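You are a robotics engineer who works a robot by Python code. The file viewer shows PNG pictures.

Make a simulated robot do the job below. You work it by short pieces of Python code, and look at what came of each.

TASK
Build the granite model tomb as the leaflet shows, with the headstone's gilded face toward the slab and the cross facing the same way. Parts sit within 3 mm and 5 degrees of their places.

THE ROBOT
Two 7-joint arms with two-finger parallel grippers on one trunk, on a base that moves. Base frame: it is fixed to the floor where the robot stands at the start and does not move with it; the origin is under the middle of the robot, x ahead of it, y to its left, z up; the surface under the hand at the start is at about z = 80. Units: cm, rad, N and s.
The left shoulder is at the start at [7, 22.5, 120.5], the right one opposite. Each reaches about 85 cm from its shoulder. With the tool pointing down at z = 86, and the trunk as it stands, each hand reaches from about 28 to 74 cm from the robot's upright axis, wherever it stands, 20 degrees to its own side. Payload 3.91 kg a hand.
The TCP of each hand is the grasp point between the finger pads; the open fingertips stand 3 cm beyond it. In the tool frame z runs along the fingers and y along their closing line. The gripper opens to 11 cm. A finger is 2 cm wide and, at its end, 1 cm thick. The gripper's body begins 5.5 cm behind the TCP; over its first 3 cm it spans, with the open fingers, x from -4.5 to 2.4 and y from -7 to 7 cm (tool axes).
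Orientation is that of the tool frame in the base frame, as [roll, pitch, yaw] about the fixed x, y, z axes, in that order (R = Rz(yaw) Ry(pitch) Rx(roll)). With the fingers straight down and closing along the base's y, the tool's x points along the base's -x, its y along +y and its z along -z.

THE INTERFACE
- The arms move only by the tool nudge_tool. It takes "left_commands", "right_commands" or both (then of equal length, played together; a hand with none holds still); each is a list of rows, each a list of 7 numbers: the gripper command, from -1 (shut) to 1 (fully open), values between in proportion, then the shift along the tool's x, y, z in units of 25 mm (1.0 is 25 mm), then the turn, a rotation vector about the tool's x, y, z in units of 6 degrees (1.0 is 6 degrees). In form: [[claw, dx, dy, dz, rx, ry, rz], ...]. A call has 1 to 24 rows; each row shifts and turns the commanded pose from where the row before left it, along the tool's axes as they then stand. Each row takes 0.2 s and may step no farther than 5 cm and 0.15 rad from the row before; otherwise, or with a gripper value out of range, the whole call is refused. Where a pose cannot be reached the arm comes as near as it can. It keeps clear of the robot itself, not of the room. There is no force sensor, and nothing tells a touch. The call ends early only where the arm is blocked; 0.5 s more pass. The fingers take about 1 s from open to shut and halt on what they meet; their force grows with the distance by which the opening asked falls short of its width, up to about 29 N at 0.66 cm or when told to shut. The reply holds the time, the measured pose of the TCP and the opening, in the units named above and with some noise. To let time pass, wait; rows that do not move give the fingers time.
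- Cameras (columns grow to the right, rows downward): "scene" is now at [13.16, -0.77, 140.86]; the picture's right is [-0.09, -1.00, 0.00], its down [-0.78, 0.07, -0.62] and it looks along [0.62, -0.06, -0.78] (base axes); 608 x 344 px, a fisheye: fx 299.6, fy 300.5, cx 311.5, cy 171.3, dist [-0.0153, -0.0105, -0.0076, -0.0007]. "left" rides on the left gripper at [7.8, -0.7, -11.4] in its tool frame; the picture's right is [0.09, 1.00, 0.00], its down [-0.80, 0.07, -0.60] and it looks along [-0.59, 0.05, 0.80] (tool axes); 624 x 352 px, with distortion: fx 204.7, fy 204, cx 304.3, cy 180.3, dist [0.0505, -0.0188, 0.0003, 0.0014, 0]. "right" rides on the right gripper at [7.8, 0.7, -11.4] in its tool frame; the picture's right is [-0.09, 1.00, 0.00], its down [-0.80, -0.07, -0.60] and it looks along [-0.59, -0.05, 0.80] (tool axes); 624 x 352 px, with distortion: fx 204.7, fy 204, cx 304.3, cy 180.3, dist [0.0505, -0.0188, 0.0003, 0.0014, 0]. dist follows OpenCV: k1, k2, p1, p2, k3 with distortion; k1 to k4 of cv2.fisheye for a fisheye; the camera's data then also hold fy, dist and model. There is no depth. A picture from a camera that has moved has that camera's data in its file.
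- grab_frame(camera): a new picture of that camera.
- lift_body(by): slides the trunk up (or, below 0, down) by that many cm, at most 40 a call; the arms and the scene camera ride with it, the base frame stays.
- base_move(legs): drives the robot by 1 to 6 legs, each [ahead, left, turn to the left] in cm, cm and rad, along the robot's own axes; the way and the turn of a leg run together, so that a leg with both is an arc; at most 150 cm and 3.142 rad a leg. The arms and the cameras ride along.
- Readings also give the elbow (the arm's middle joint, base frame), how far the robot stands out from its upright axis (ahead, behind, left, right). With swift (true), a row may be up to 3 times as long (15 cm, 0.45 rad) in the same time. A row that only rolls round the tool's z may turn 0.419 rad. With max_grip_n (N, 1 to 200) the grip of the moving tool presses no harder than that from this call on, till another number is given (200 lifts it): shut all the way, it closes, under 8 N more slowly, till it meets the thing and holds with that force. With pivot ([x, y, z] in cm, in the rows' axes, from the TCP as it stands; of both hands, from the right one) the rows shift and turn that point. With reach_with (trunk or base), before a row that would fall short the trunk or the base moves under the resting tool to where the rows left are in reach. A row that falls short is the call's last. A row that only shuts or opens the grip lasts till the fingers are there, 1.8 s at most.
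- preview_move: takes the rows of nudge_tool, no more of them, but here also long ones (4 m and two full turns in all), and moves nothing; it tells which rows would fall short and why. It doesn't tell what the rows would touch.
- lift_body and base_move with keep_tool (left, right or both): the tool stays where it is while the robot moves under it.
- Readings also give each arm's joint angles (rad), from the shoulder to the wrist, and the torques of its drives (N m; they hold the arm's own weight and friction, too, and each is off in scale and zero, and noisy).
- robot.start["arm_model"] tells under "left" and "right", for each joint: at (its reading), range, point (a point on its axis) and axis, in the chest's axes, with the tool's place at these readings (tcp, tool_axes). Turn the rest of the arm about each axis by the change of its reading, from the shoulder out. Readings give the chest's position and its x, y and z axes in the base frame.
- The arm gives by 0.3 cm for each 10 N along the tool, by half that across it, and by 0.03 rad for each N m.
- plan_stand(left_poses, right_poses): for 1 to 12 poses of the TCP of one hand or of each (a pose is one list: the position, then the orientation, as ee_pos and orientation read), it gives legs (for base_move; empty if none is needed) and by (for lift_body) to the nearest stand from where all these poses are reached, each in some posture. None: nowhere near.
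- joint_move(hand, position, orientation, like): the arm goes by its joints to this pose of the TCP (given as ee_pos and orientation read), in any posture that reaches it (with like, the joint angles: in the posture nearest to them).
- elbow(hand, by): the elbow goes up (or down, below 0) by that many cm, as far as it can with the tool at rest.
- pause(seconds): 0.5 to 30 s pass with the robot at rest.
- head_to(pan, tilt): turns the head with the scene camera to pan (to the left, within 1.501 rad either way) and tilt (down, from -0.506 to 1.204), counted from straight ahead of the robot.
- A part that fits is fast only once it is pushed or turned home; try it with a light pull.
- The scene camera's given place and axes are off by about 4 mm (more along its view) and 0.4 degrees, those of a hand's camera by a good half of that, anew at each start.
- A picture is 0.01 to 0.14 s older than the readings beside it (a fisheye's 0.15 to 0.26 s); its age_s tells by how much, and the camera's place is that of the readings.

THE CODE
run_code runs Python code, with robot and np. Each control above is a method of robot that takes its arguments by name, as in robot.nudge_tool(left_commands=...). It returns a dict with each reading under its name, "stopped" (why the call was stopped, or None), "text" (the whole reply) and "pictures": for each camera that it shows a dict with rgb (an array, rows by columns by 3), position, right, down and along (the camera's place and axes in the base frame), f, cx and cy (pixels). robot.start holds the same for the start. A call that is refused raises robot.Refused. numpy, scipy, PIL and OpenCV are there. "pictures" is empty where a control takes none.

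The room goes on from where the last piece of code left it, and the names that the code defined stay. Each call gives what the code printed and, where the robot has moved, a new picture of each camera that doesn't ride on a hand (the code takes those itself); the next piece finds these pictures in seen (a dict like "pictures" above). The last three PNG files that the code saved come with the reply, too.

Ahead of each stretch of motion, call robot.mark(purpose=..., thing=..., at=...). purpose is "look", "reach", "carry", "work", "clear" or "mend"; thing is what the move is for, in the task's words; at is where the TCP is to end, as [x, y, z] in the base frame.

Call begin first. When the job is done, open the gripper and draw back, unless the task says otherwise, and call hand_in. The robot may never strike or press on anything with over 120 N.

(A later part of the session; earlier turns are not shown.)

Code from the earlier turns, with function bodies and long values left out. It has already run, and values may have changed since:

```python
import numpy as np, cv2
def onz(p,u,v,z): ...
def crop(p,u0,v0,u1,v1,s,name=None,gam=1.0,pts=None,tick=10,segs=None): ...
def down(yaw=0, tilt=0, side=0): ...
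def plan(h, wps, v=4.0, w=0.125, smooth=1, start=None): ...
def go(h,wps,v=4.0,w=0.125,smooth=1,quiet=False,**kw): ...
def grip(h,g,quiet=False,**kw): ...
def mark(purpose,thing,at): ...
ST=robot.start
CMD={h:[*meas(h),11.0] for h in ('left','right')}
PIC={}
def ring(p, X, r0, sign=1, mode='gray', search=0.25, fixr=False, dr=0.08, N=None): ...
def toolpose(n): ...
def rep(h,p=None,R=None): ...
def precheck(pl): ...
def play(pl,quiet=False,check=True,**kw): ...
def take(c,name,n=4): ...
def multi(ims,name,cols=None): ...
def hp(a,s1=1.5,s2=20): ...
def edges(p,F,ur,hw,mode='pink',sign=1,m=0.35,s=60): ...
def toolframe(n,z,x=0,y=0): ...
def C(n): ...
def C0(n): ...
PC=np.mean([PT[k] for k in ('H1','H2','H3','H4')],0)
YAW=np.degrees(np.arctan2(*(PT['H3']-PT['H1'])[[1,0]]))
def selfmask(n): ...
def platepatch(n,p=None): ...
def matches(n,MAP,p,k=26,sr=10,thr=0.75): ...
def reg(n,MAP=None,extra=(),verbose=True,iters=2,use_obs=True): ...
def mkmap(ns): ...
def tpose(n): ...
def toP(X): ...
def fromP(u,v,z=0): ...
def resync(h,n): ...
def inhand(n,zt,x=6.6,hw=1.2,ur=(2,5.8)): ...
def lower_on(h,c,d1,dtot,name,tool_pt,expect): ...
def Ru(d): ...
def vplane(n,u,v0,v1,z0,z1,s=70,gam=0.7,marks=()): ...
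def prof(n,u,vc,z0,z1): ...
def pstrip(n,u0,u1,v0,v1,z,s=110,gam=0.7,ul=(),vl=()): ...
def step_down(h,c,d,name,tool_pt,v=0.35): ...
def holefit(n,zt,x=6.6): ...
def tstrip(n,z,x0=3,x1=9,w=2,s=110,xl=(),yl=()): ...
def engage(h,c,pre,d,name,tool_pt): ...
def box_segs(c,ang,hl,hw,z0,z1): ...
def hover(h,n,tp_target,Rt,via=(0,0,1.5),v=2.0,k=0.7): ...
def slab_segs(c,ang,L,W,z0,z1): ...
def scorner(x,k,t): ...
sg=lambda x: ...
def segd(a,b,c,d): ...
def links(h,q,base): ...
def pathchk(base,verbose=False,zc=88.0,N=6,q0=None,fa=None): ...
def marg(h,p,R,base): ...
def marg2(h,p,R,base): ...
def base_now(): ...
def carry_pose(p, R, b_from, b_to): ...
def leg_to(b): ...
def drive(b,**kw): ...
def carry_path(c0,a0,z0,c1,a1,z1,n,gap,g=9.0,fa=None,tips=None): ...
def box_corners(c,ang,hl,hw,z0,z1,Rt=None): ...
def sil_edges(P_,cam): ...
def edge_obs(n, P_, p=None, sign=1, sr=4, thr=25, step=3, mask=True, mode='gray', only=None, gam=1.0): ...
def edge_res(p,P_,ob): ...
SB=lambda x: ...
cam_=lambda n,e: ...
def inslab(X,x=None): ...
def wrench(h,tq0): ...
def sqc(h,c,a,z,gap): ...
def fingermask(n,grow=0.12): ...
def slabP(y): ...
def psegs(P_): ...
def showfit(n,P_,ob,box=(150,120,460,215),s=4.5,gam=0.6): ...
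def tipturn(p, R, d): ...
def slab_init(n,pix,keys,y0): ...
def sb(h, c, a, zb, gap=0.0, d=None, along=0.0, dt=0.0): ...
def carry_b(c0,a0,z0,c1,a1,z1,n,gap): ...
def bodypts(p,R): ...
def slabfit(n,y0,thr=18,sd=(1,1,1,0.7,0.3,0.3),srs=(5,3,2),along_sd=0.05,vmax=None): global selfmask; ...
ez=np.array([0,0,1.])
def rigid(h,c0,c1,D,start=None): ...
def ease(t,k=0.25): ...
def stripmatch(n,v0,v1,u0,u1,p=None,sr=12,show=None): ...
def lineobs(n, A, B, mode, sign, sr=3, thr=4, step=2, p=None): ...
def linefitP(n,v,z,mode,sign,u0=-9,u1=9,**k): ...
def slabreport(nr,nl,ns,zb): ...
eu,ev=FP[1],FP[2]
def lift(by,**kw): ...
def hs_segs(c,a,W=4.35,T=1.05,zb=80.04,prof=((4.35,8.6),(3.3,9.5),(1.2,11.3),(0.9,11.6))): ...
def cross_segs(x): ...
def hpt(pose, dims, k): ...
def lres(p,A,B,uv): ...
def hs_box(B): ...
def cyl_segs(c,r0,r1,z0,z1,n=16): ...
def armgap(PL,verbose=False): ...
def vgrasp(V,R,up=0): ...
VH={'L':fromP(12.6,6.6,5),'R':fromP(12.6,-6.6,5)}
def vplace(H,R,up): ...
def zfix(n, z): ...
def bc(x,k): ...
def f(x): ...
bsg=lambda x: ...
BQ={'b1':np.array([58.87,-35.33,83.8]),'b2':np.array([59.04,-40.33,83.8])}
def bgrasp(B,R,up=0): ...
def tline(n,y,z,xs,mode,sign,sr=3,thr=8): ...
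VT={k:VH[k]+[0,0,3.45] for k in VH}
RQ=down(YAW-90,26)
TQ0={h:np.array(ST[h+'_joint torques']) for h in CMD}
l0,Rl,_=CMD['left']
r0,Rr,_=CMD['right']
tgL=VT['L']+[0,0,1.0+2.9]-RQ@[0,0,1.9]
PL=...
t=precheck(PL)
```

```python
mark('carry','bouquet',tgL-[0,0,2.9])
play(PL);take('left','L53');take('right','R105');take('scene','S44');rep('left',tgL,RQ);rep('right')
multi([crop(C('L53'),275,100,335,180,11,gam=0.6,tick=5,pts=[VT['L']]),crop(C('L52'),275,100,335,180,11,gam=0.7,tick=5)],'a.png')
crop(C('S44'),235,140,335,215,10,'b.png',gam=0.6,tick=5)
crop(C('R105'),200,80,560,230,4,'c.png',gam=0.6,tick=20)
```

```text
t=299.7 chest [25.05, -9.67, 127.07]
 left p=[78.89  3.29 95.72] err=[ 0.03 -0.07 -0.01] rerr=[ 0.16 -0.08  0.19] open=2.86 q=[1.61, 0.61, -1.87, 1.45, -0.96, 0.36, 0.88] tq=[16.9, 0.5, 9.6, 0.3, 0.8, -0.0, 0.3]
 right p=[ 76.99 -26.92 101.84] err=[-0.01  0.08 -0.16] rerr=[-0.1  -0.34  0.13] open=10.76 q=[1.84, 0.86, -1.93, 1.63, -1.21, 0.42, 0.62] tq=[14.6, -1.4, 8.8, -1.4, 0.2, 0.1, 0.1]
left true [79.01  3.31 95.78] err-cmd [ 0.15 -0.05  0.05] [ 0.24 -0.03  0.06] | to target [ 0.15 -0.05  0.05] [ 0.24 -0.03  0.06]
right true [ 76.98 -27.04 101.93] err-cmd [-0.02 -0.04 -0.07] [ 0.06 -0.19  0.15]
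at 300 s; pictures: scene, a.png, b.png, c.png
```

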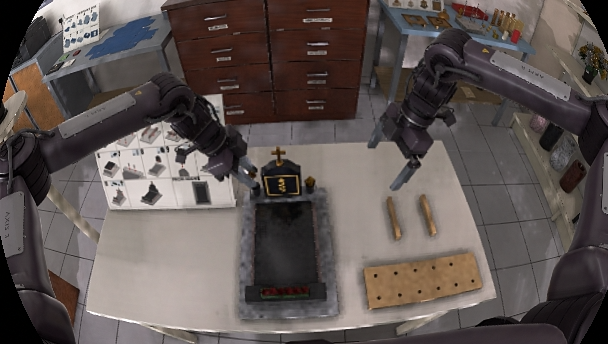

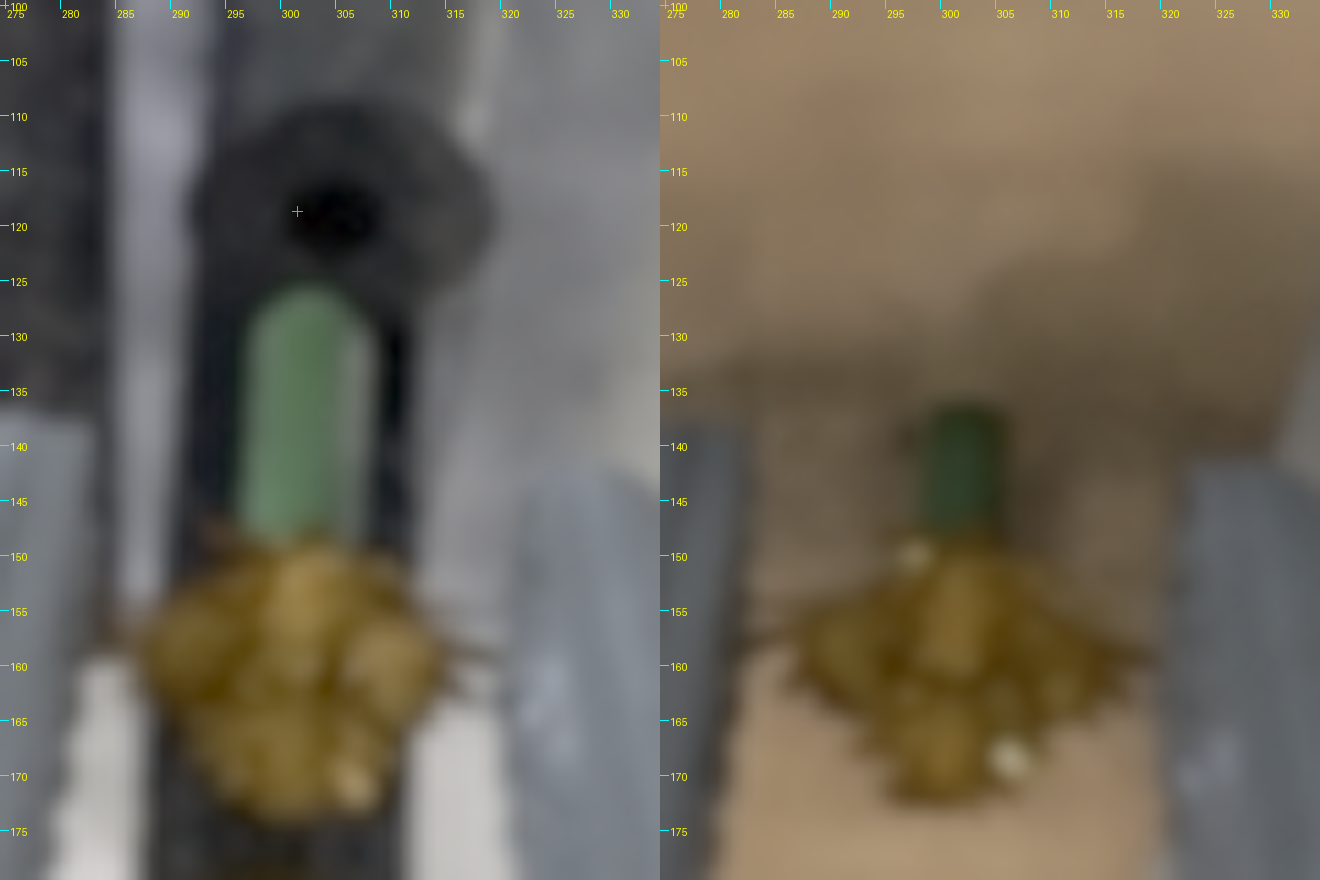

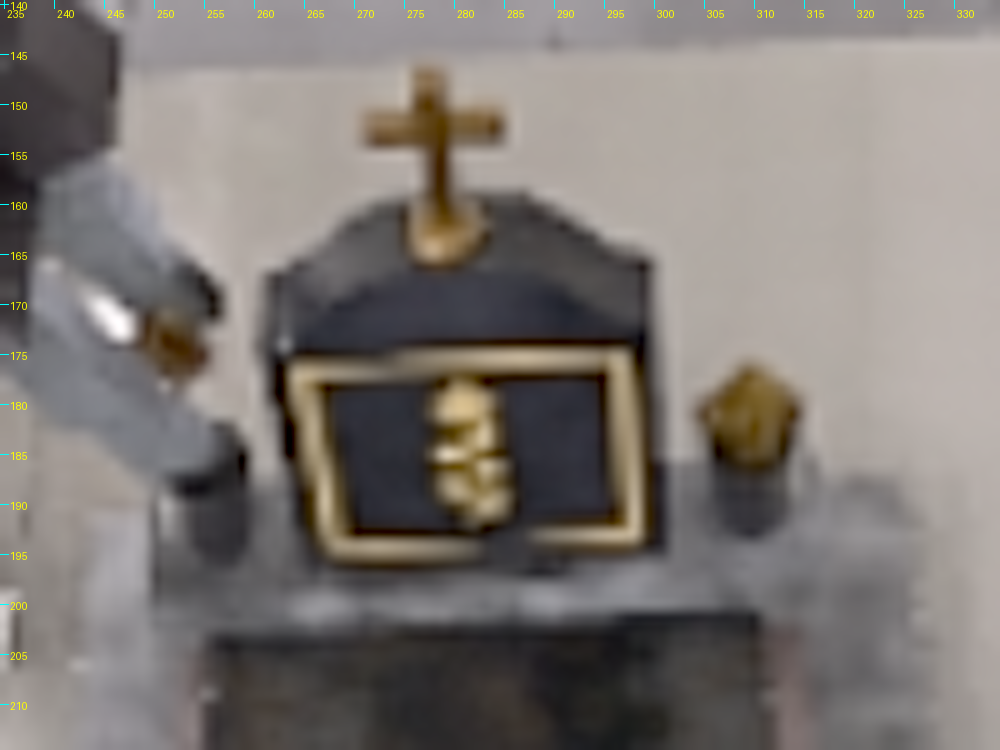

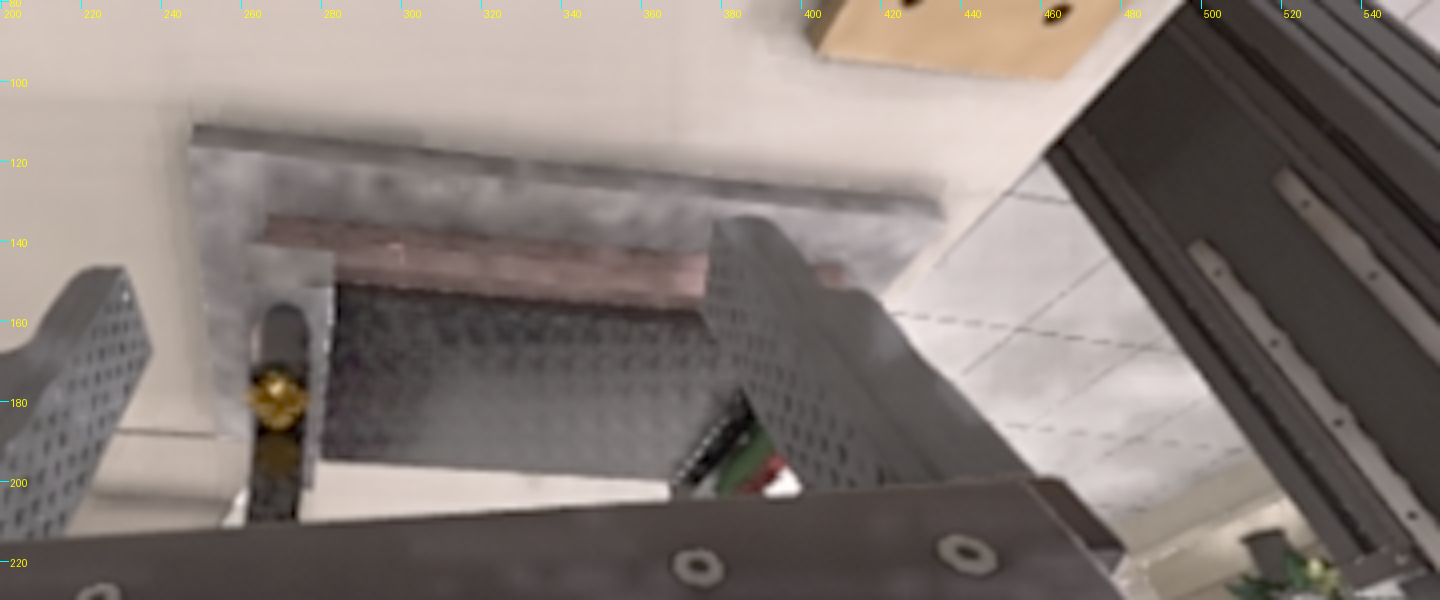

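```python
p,t,R=zfix('L52',85.08);bs=onz(p,302.2,138.7,81.65)-t;hd=onz(p,300.8,160,83.45)-t;print('pickup base',bs.round(2),'head',hd.round(2),'dead reck',(BQ['b1']-(toolpose('L52')[0]+PIC['L52']['tp']+toolpose('L51')[0]+PIC['L51']['tp'])/4).round(2))
for L in (1.0,1.1,1.2,1.3): print(L,(onz(p,302.7,128.7,81.65-L)-t).round(2))
p,t,R=zfix('L53',95.75);o=ring(p,VT['L']+[0.25,0,0],0.42,search=0.35);print('hole',(o[1]-t).round(2),o[0],o[2],(onz(p,304.9,119.3,90.12)-t).round(2));o=ring(p,VT['L']+[0.25,0,0],1.2,search=0.35);print('rim',(o[1]-t).round(2),o[2]);print('dead reck',(VT['L']-(toolpose('L53')[0]+PIC['L53']['tp'])/2).round(2))
print('vase at release',toP((toolpose('L41')[0]+PIC['L41']['tp']+toolpose('L42')[0]+PIC['L42']['tp'])/4+[0.0,-0.21,0]))
crop(C('L53'),260,60,350,140,12,'a.png',gam=0.6,tick=5,segs=box_segs(fromP(12.6,0),YAW,1.8,8.5,PC[2]+2.8,PC[2]+5.0)+cyl_segs(VT['L'],0.8,1.2,86.67,90.12))
```

```text
pickup base [-0.01 -0.58 -3.43] head [-0.01 -0.85 -1.63] dead reck [-0.17 -0.79 -1.28]
1.0 [-0.01 -0.57 -4.43]
1.1 [-0.   -0.68 -4.53]
1.2 [ 0.   -0.79 -4.63]
1.3 [ 0.01 -0.9  -4.73]
hole [ 0.16 -0.78 -5.63] [304.89631198 119.41341332] 0.3938001498173277 [ 0.16 -0.77 -5.63]
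rim [ 0.18 -0.78 -5.63] 1.1891906859949088
dead reck [-0.06 -0.78 -5.63]
vase at release [12.81  6.62  8.58]
at 300 s; pictures: a.png
```

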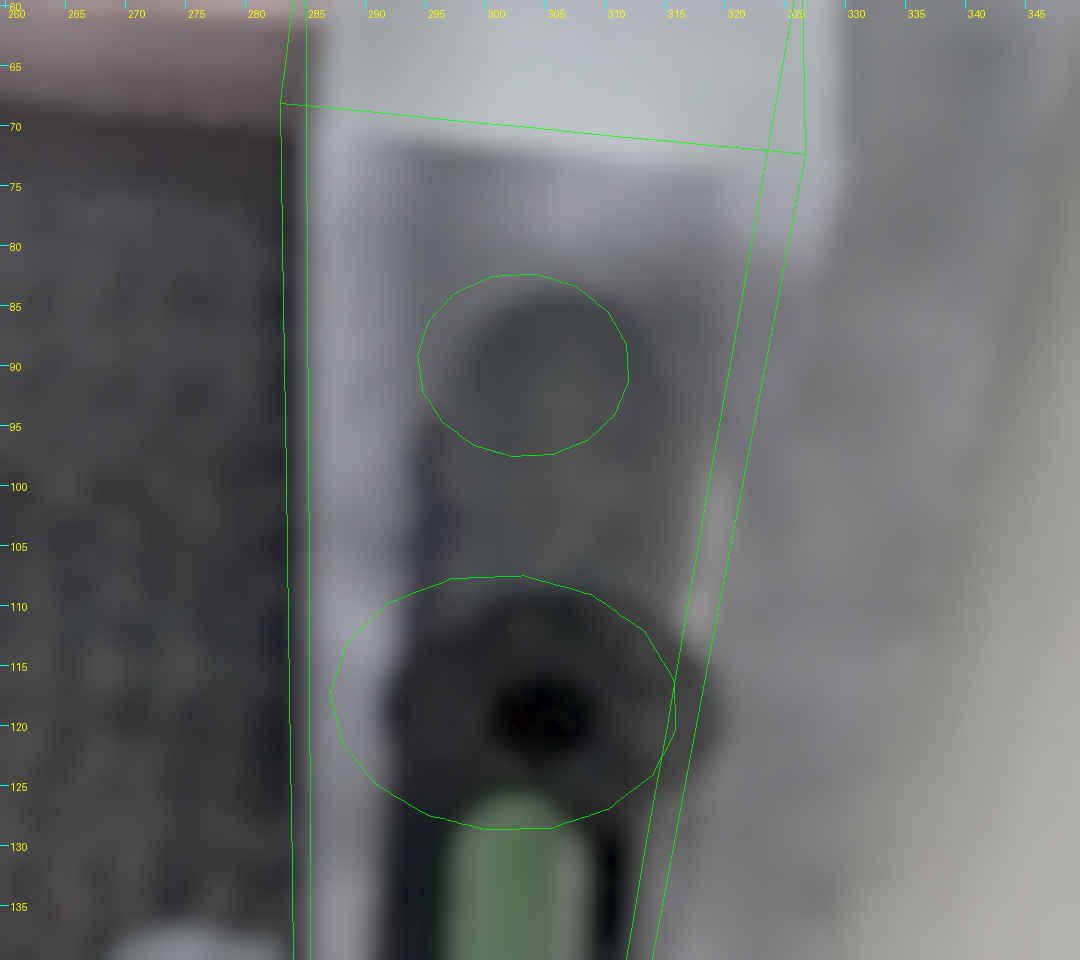

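```python
TQ0={h:np.array(ST[h+'_joint torques']) for h in CMD}
l0=CMD['left'][0].copy();d=np.array([0.17,-0.08,0])
go('left',[(l0+d+[0,0,-0.55],None,None,0.3),(l0+d+[0,0,-1.6],None,None,0.33)],smooth=0.5)
take('left','L54');rep('left');print(wrench('left',TQ0['left']))
multi([crop(C('L54'),275,100,335,180,11,gam=0.6,tick=5),crop(C('L53'),275,100,335,180,11,gam=0.6,tick=5)],'a.png')
```

```text
t=301.4 chest [25.05, -9.66, 127.07]
 left p=[79.11  3.4  94.17] err=[0.08 0.12 0.04] rerr=[ 0.22 -0.13  0.1 ] open=2.86 q=[1.58, 0.59, -1.87, 1.42, -0.93, 0.35, 0.87] tq=[17.0, 0.8, 9.7, 0.1, 0.8, 0.1, 0.3]
left true [79.    3.27 94.13] err-cmd [-0.03 -0.    0.  ] [ 0.26 -0.1   0.06]
[-0.3  0.2  0.7]
at 301 s; pictures: scene, a.png
```

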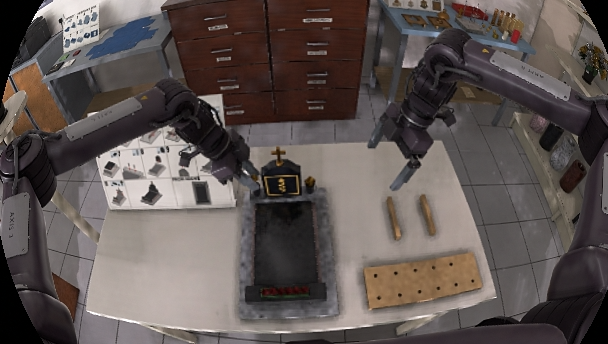

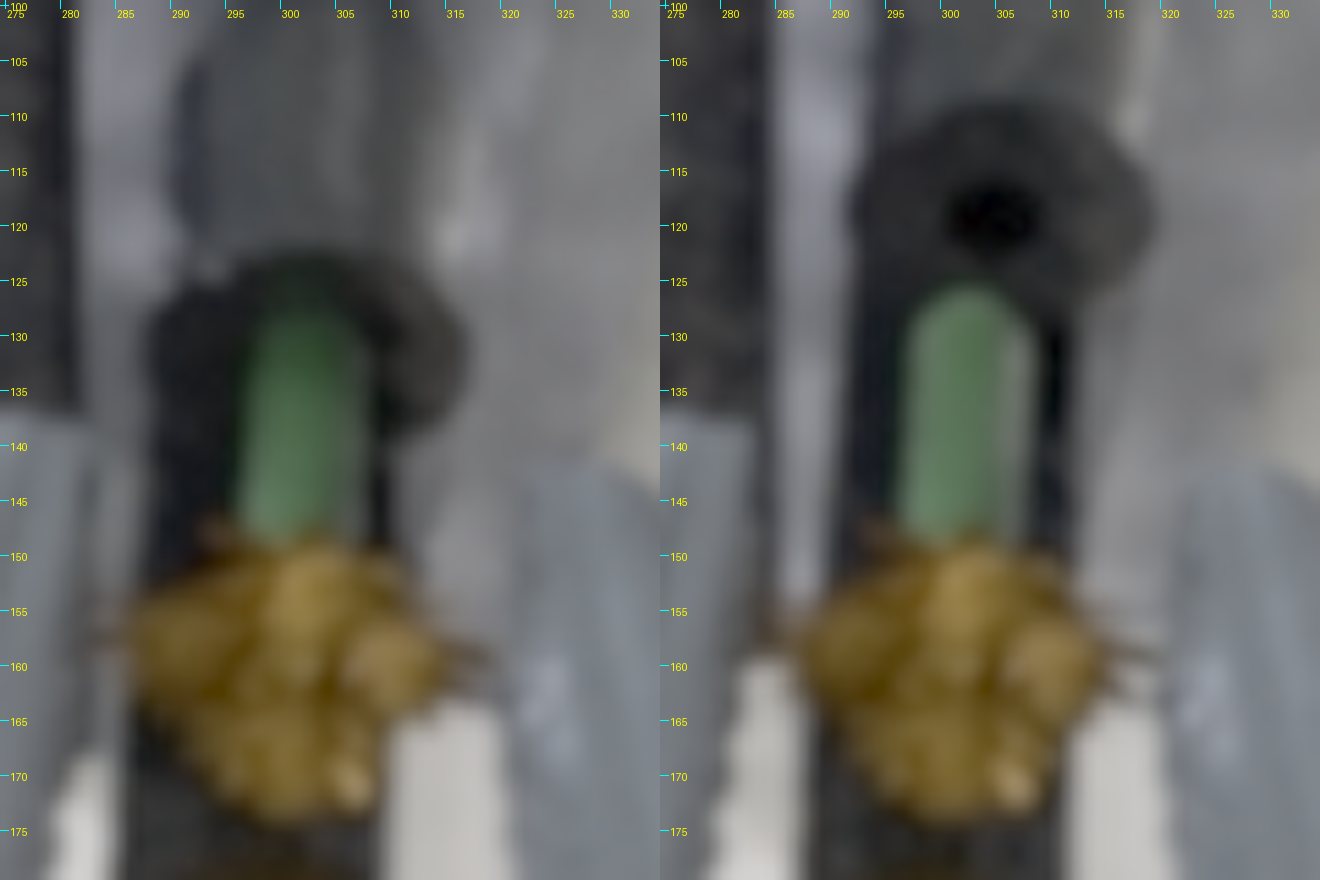

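```python
p=CMD['left'][0]+np.array([0,0,-1.25])
print(CMD['left'][0],p)
mark('carry','bouquet',p)
r=go('left',[(p,None,None,0.3)],smooth=0.5)
print(wrench('left',TQ0['left']))
take('left','L55')
```

```text
[79.02987661  3.2757698  94.12768183] [79.02987661  3.2757698  92.87768183]
t=302.9 chest [25.05, -9.66, 127.07]
 left p=[79.24  3.35 92.77] err=[ 0.21  0.07 -0.11] rerr=[ 0.22 -0.02  0.22] open=2.86 q=[1.56, 0.58, -1.88, 1.4, -0.92, 0.35, 0.86] tq=[16.8, -0.2, 9.5, 0.5, 0.9, -0.0, 0.4]
[ 0.1 -0.8 -0.7]
at 303 s; pictures: scene
```

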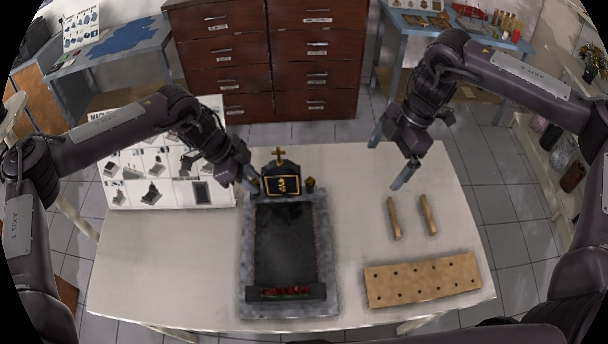

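```python
import inspect
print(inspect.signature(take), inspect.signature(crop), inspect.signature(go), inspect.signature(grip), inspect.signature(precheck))
p=C('L55')
from PIL import Image
Image.fromarray(p['rgb']).resize((1248,704),Image.LANCZOS).save('L55b.png')
print(VH,VT)
```

```text
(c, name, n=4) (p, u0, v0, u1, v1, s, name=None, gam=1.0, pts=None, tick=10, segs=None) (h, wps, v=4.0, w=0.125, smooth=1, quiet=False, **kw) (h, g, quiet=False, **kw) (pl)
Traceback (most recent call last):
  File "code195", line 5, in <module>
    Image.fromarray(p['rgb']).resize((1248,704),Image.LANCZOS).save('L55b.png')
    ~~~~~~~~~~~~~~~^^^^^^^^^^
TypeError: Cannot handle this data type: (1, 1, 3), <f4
at 303 s; pictures: none, as the robot has not moved
```

```python
p=C('L55')
crop(p,150,60,470,330,4,'L55b')
print(VH,VT)
```

```text
Traceback (most recent call last):
  File "code196", line 2, in <module>
    crop(p,150,60,470,330,4,'L55b')
    ~~~~^^^^^^^^^^^^^^^^^^^^^^^^^^^
ValueError: unknown file extension:
at 303 s; pictures: none, as the robot has not moved
```

```python
p=C('L55')
crop(p,150,60,470,330,4,'L55b.png')
print(VH,VT)
```

```text
{'L': array([78.88957731,  2.52339434, 86.66997314]), 'R': array([ 79.36027817, -10.66821059,  86.66997314])} {'L': array([78.88957731,  2.52339434, 90.11997314]), 'R': array([ 79.36027817, -10.66821059,  90.11997314])}
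at 303 s; pictures: L55b.png
```

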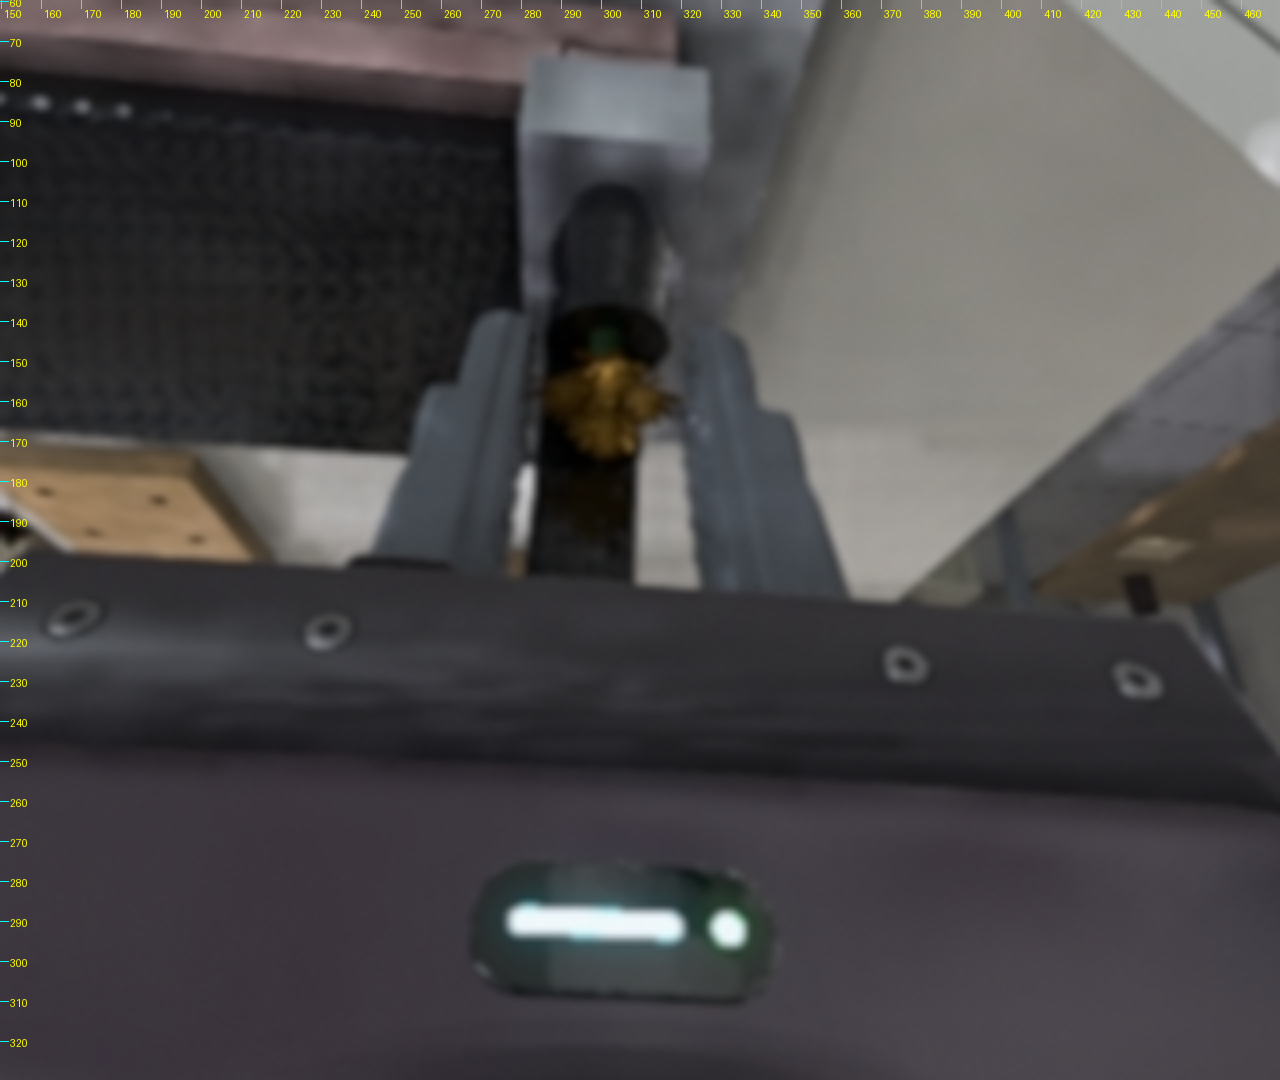

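```python
mark('clear','bouquet',CMD['left'][0])
grip('left',4.2)
take('left','L56')
crop(C('L56'),150,60,470,330,4,'L56b.png')
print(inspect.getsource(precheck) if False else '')
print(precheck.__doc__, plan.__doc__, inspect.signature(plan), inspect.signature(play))
```

```text
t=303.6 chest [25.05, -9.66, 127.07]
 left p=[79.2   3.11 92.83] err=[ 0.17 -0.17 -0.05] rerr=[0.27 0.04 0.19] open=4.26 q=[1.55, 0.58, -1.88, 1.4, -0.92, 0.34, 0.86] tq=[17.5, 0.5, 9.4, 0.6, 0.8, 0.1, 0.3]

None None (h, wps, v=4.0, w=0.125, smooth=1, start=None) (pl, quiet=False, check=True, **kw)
at 304 s; pictures: scene, L56b.png
```

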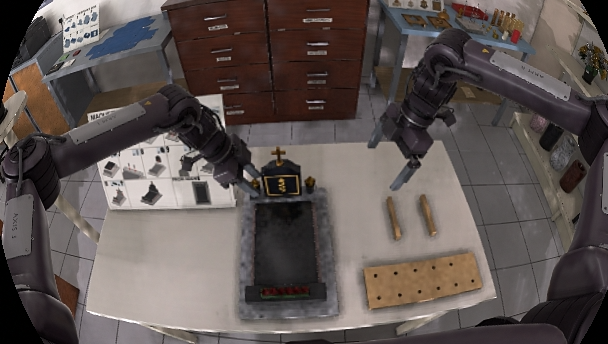

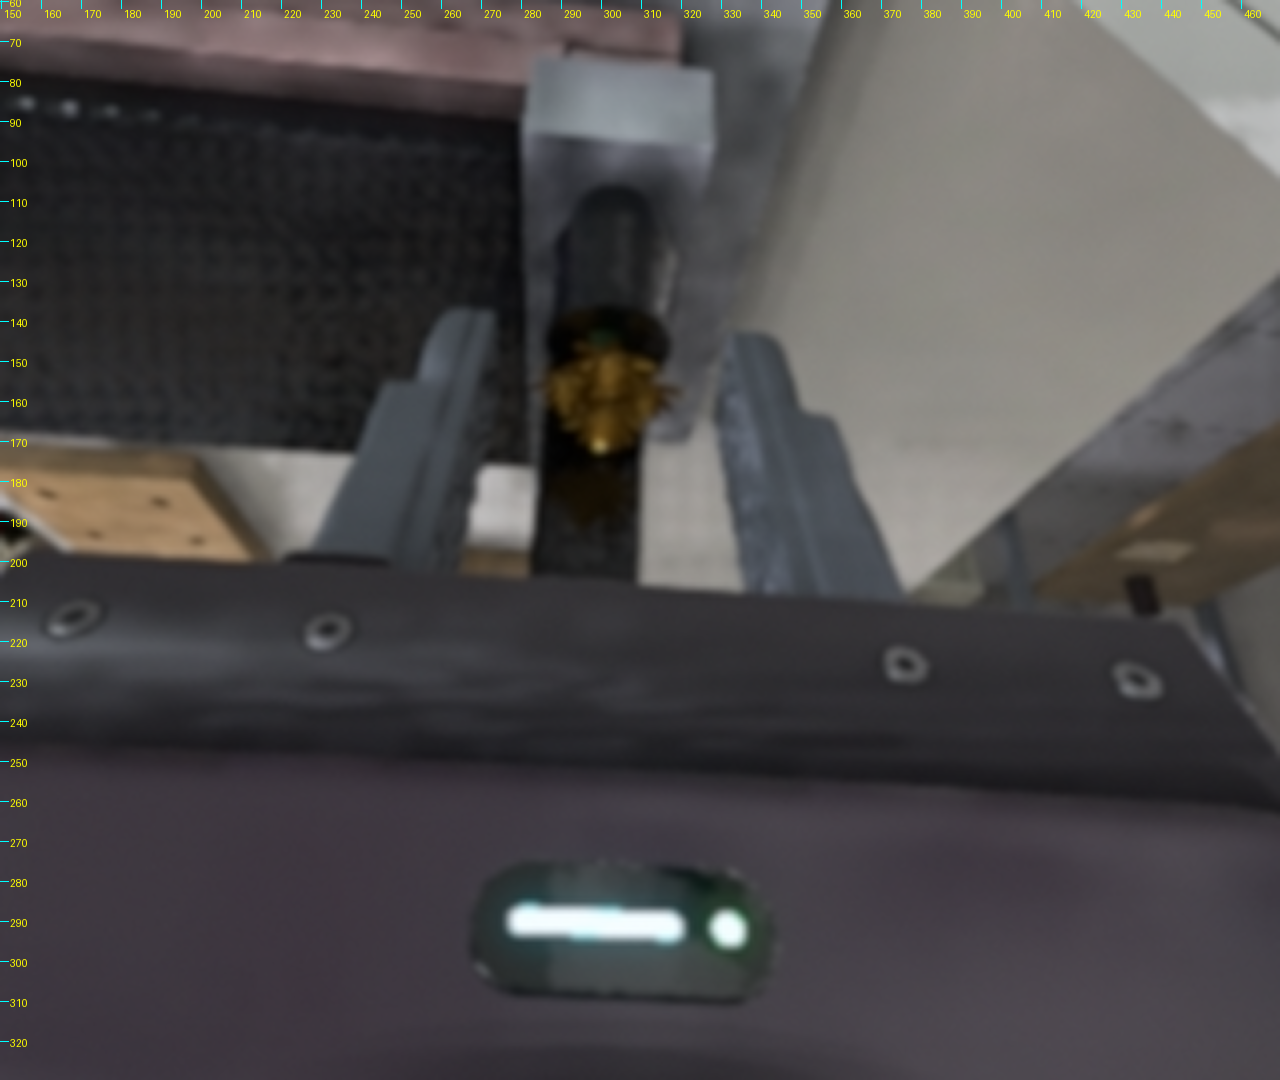

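```python
p0=CMD['left'][0].copy()
wps=[(p0+1.4*ev+3.4*ez,None,None,1.5),(p0+6*ev+6.5*ez-2.5*eu,None,5.0,3.0),(np.array([67,17,100.]),down(YAW-80,20),11,4.0)]
pl=plan('left',wps,smooth=1)
print(type(pl))
try:
    print(precheck(pl))
except Exception as e:
    print('err',e)
    print(precheck([pl]))
```

```text
<class 'list'>
err 'list' object has no attribute 'values'
Traceback (most recent call last):
  File "code199", line 9, in <module>
    print(precheck([pl]))
          ~~~~~~~~^^^^^^
AttributeError: 'list' object has no attribute 'values'
at 304 s; pictures: none, as the robot has not moved
```

```python
print(len(pl), pl[0], pl[-1])
print(precheck({'left':pl}))
```

```text
10 (array([79.02465027,  3.42224045, 93.23362264]), array([[-3.20502372e-02,  9.99364010e-01,  1.56319452e-02],
       [ 8.98222422e-01,  3.56591561e-02, -4.38092347e-01],
       [-4.38371147e-01, -3.05311332e-16, -8.98794046e-01]]), 4.2) (array([ 67.,  17., 100.]), array([[-1.96071707e-01,  9.77989278e-01,  7.13642652e-02],
       [ 9.19009307e-01,  2.08655153e-01, -3.34492033e-01],
       [-3.42020143e-01,  1.11022302e-16, -9.39692621e-01]]), 11.0)
None
at 304 s; pictures: scene
```

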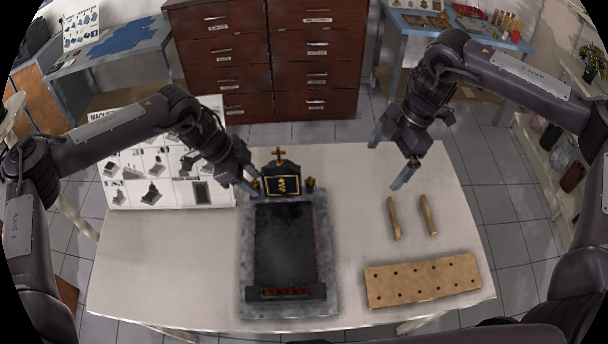

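```python
mark('clear','bouquet',[67,17,100])
r=play({'left':pl})
take('left','L57'); take('right','R106'); take('scene','S45')
crop(C('S45'),215,130,365,335,6,'S45b.png',gam=0.7)
crop(C('L57'),0,0,624,352,2,'L57b.png',gam=0.7)
crop(C('R106'),0,0,624,352,2,'R106b.png',gam=0.7)
```

```text
t=306.5 chest [25.06, -9.7, 127.38]
 left p=[ 67.    17.03 100.05] err=[0.   0.03 0.05] rerr=[ 0.03 -0.14 -0.01] open=10.95 q=[1.78, 1.19, -1.88, 1.98, -1.14, 0.22, 0.95] tq=[10.6, -1.8, 9.3, 0.3, 0.6, 0.0, 0.3]
at 307 s; pictures: scene, S45b.png, L57b.png, R106b.png
```

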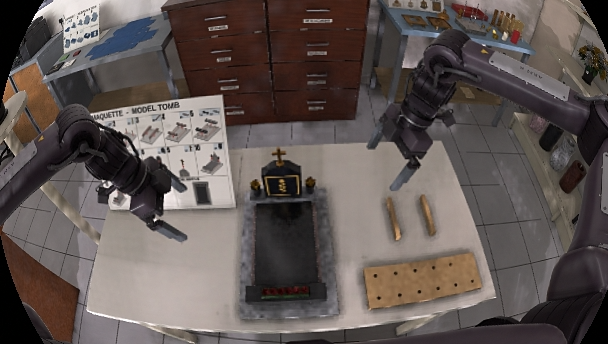

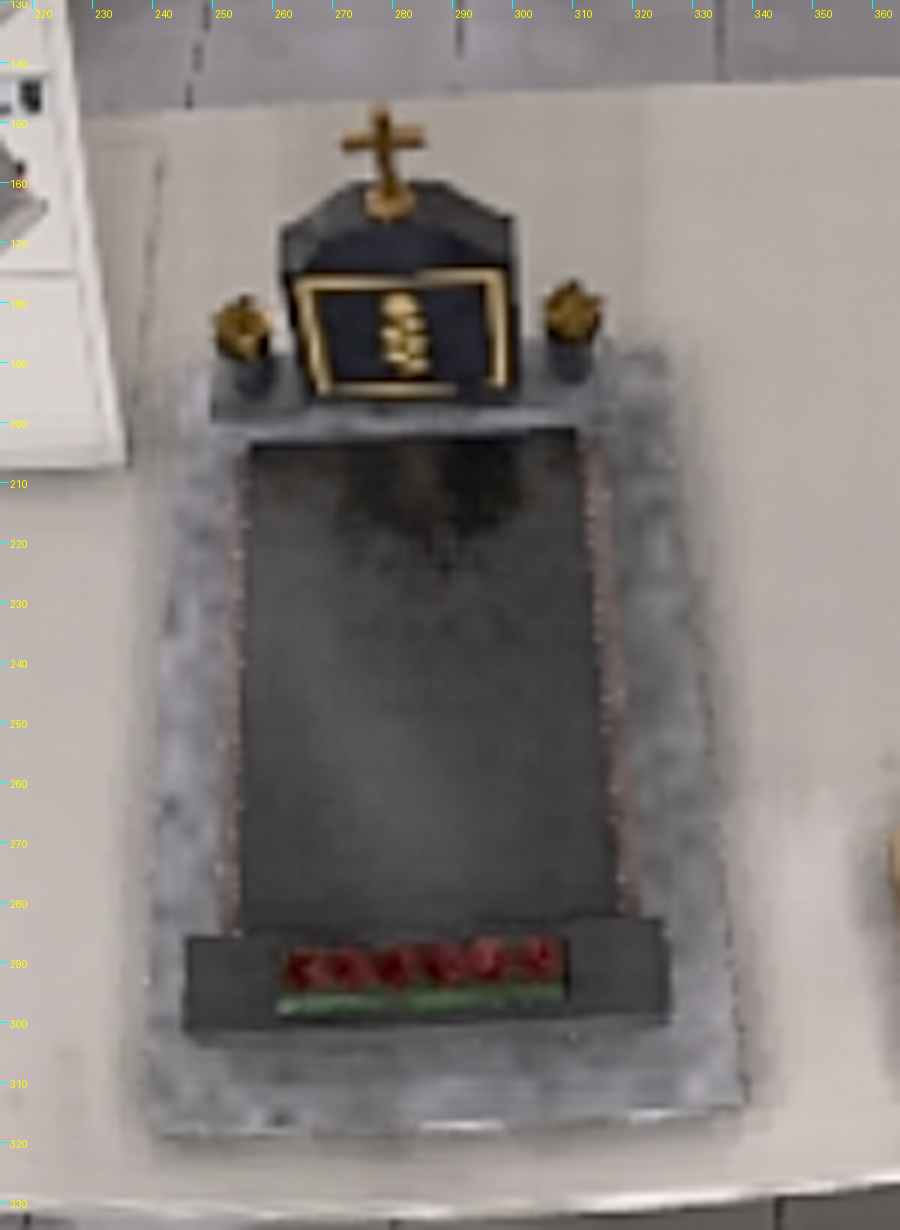

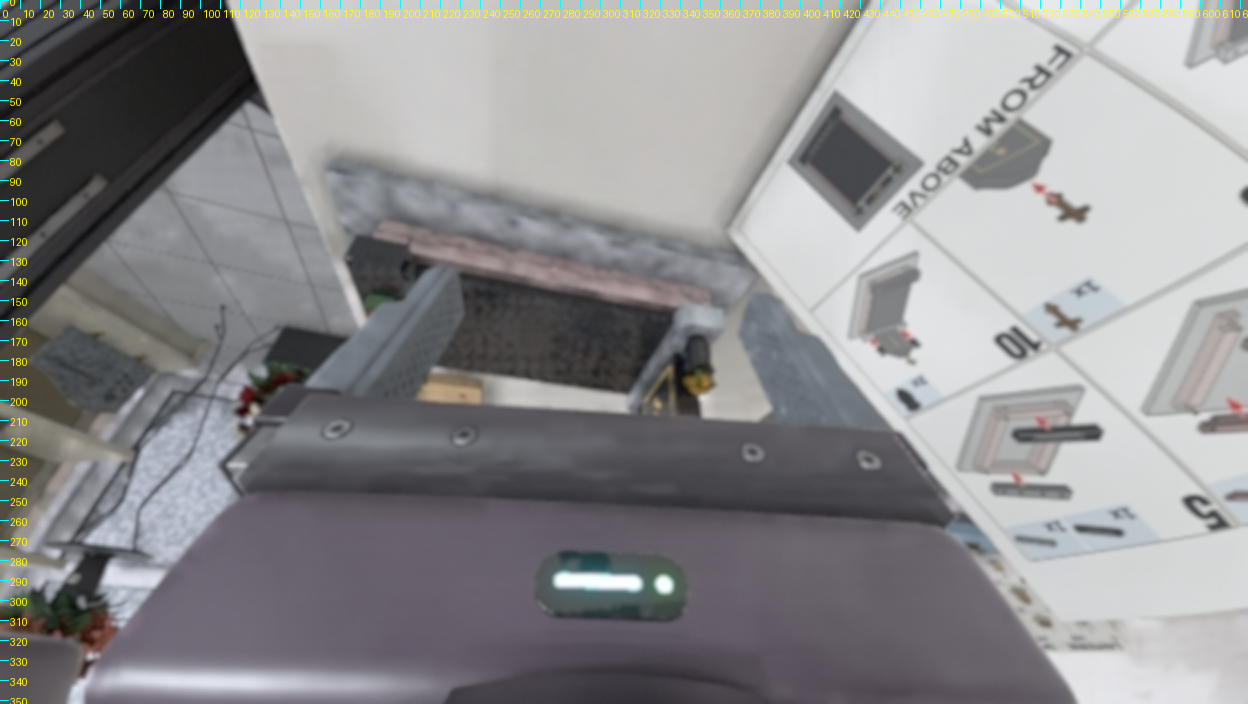

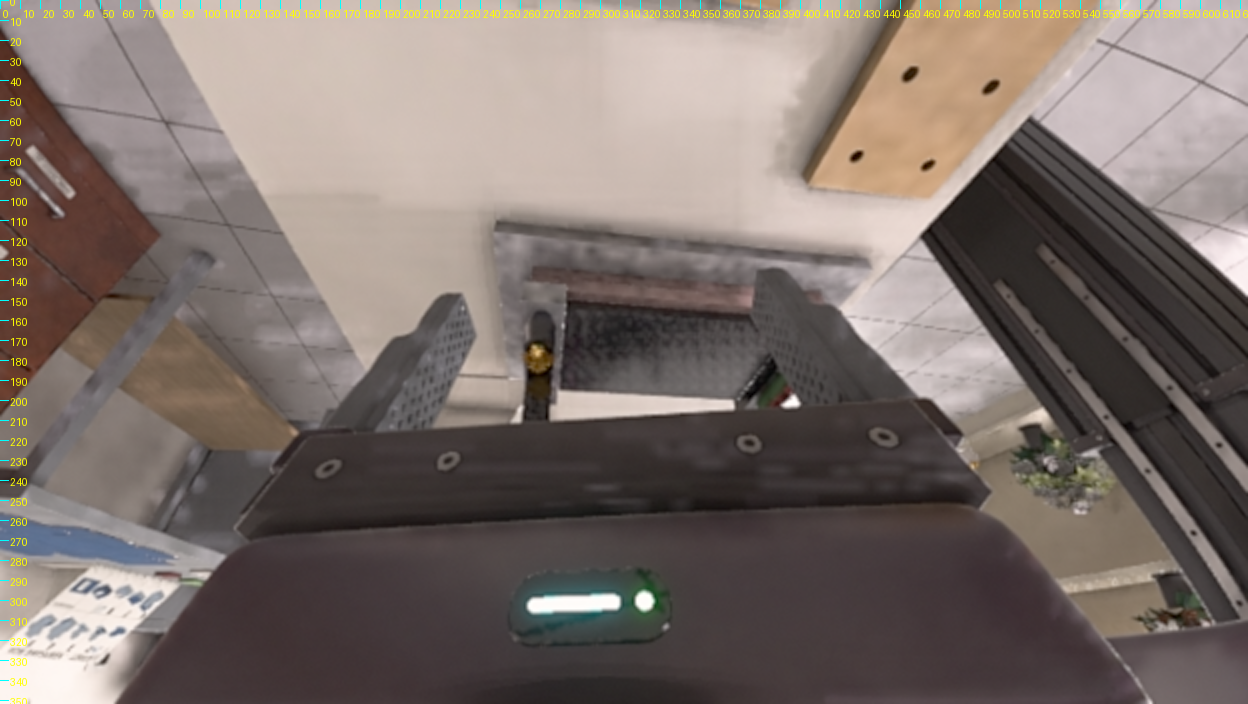

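```python
crop(C('L57'),150,65,390,215,5,'L57c.png',gam=0.7)
crop(C('R106'),235,100,445,220,6,'R106c.png',gam=0.7)
crop(C('L57'),360,0,624,290,4,'L57d.png',gam=1.0)
```

```text
at 307 s; pictures: L57c.png, R106c.png, L57d.png
```

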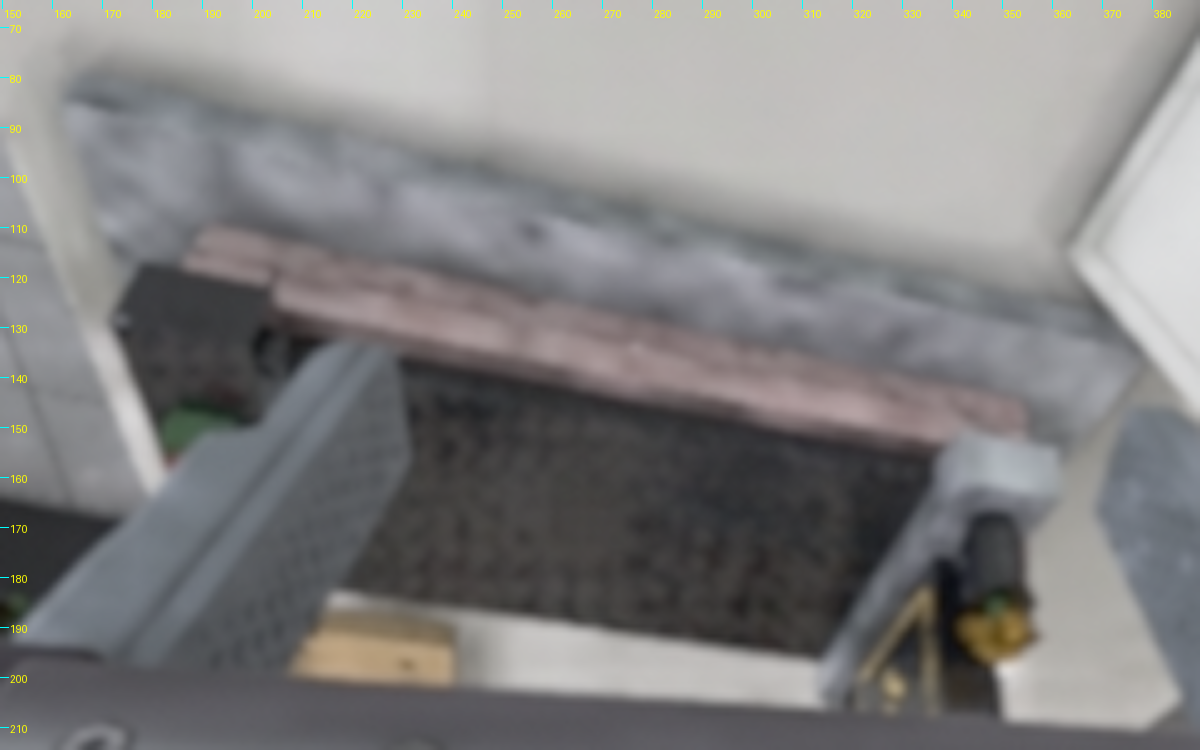

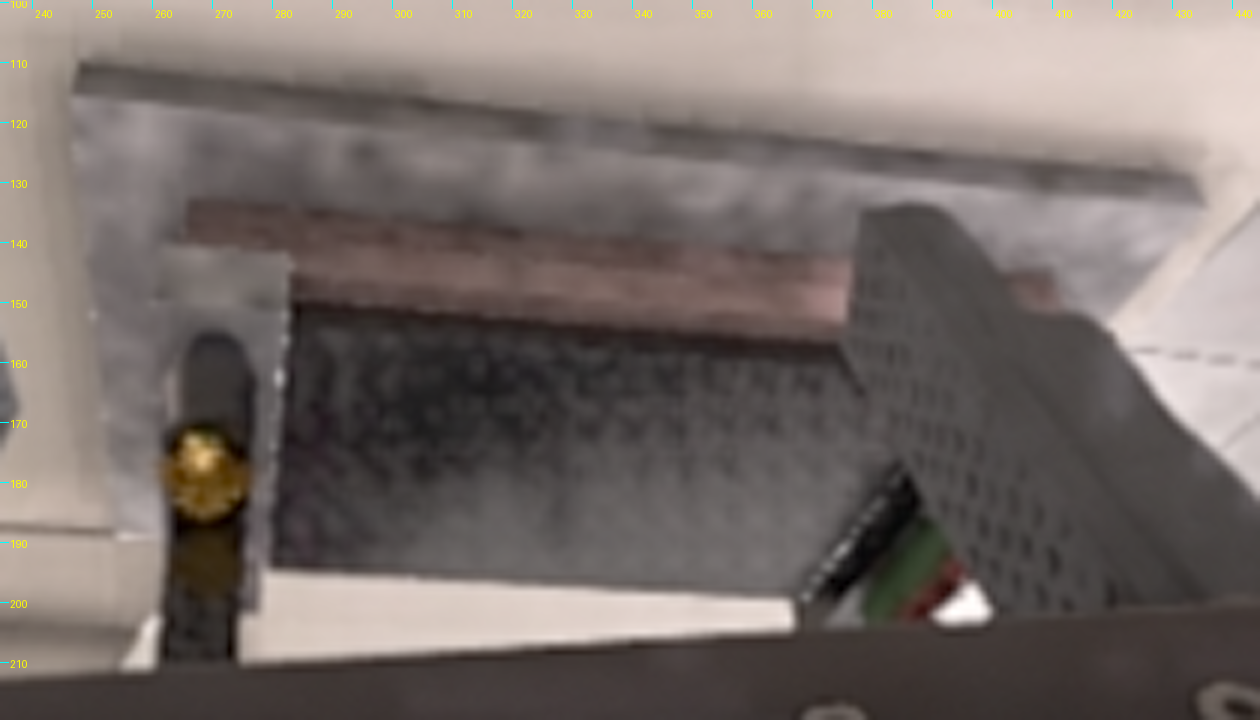

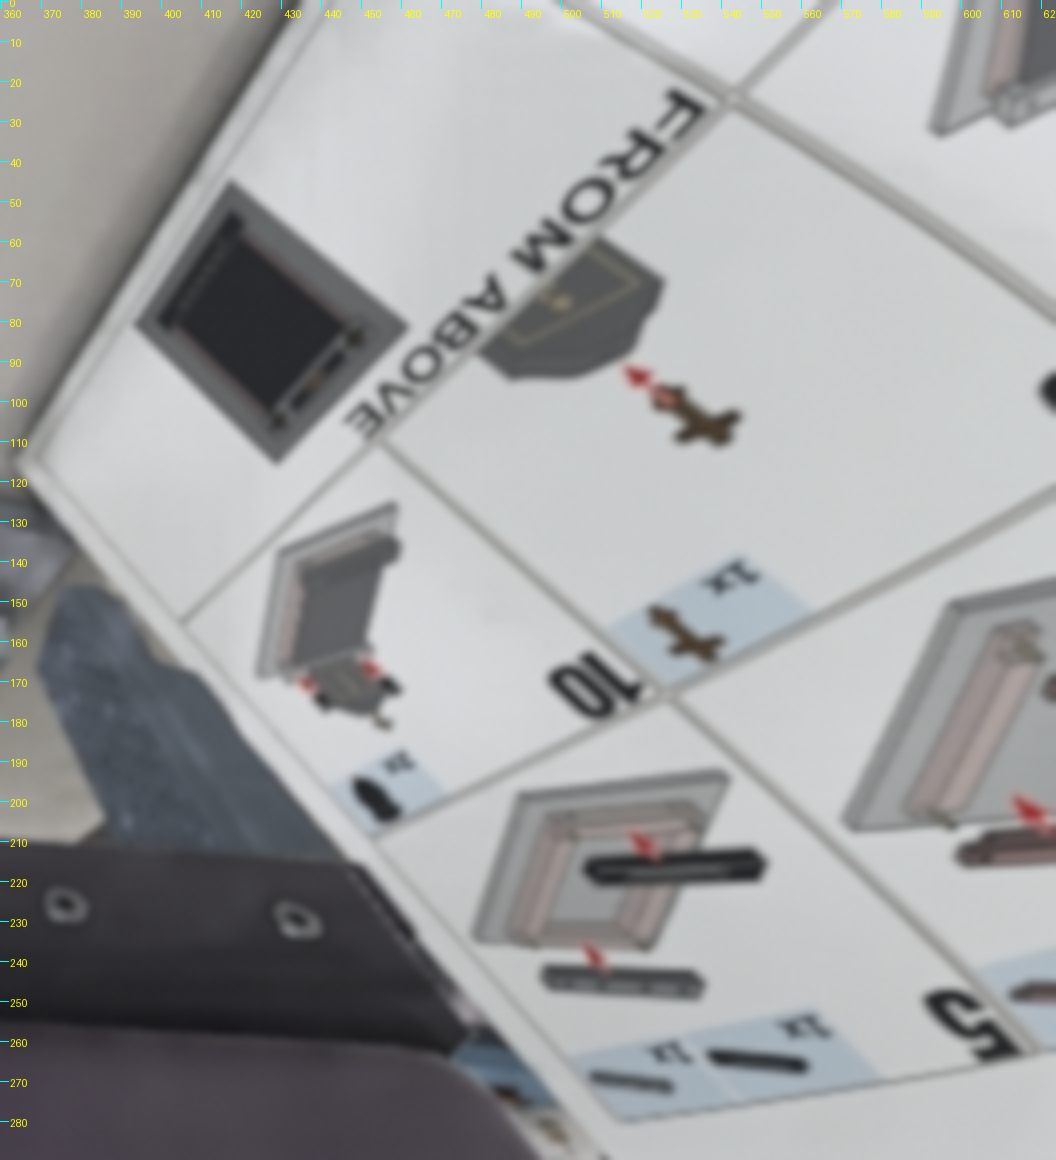

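```python
import glob,os
fs=sorted(glob.glob('*.png'),key=os.path.getmtime)
print(os.getcwd(),len(fs)); print(fs[:60]); print(fs[-70:])
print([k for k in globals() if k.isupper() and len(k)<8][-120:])
```

```text
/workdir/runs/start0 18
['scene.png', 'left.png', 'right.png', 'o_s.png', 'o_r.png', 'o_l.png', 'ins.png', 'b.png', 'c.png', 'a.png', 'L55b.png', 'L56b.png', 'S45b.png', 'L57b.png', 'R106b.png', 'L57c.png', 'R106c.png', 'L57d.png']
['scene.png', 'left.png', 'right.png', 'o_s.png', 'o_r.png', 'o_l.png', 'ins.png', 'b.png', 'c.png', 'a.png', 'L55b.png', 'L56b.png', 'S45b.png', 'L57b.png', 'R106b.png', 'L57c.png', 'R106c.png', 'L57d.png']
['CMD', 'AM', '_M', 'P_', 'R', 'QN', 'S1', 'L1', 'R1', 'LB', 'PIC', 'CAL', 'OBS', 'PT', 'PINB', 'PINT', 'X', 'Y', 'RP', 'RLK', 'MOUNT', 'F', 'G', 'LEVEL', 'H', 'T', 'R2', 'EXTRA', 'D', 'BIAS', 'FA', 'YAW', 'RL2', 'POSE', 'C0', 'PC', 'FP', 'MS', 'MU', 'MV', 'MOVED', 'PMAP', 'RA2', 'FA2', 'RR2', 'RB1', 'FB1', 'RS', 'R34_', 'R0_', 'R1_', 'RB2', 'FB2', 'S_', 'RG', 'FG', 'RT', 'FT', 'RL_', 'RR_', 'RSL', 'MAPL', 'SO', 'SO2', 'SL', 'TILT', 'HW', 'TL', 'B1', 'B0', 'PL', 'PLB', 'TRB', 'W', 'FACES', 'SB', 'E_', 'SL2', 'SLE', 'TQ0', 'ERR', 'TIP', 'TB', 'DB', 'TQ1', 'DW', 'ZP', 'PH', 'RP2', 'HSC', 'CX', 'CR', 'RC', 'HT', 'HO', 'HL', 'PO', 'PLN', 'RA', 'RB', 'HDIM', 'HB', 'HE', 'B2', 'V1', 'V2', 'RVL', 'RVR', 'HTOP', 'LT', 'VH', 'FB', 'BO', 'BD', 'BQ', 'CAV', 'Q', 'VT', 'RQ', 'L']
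at 307 s; pictures: none, as the robot has not moved
```

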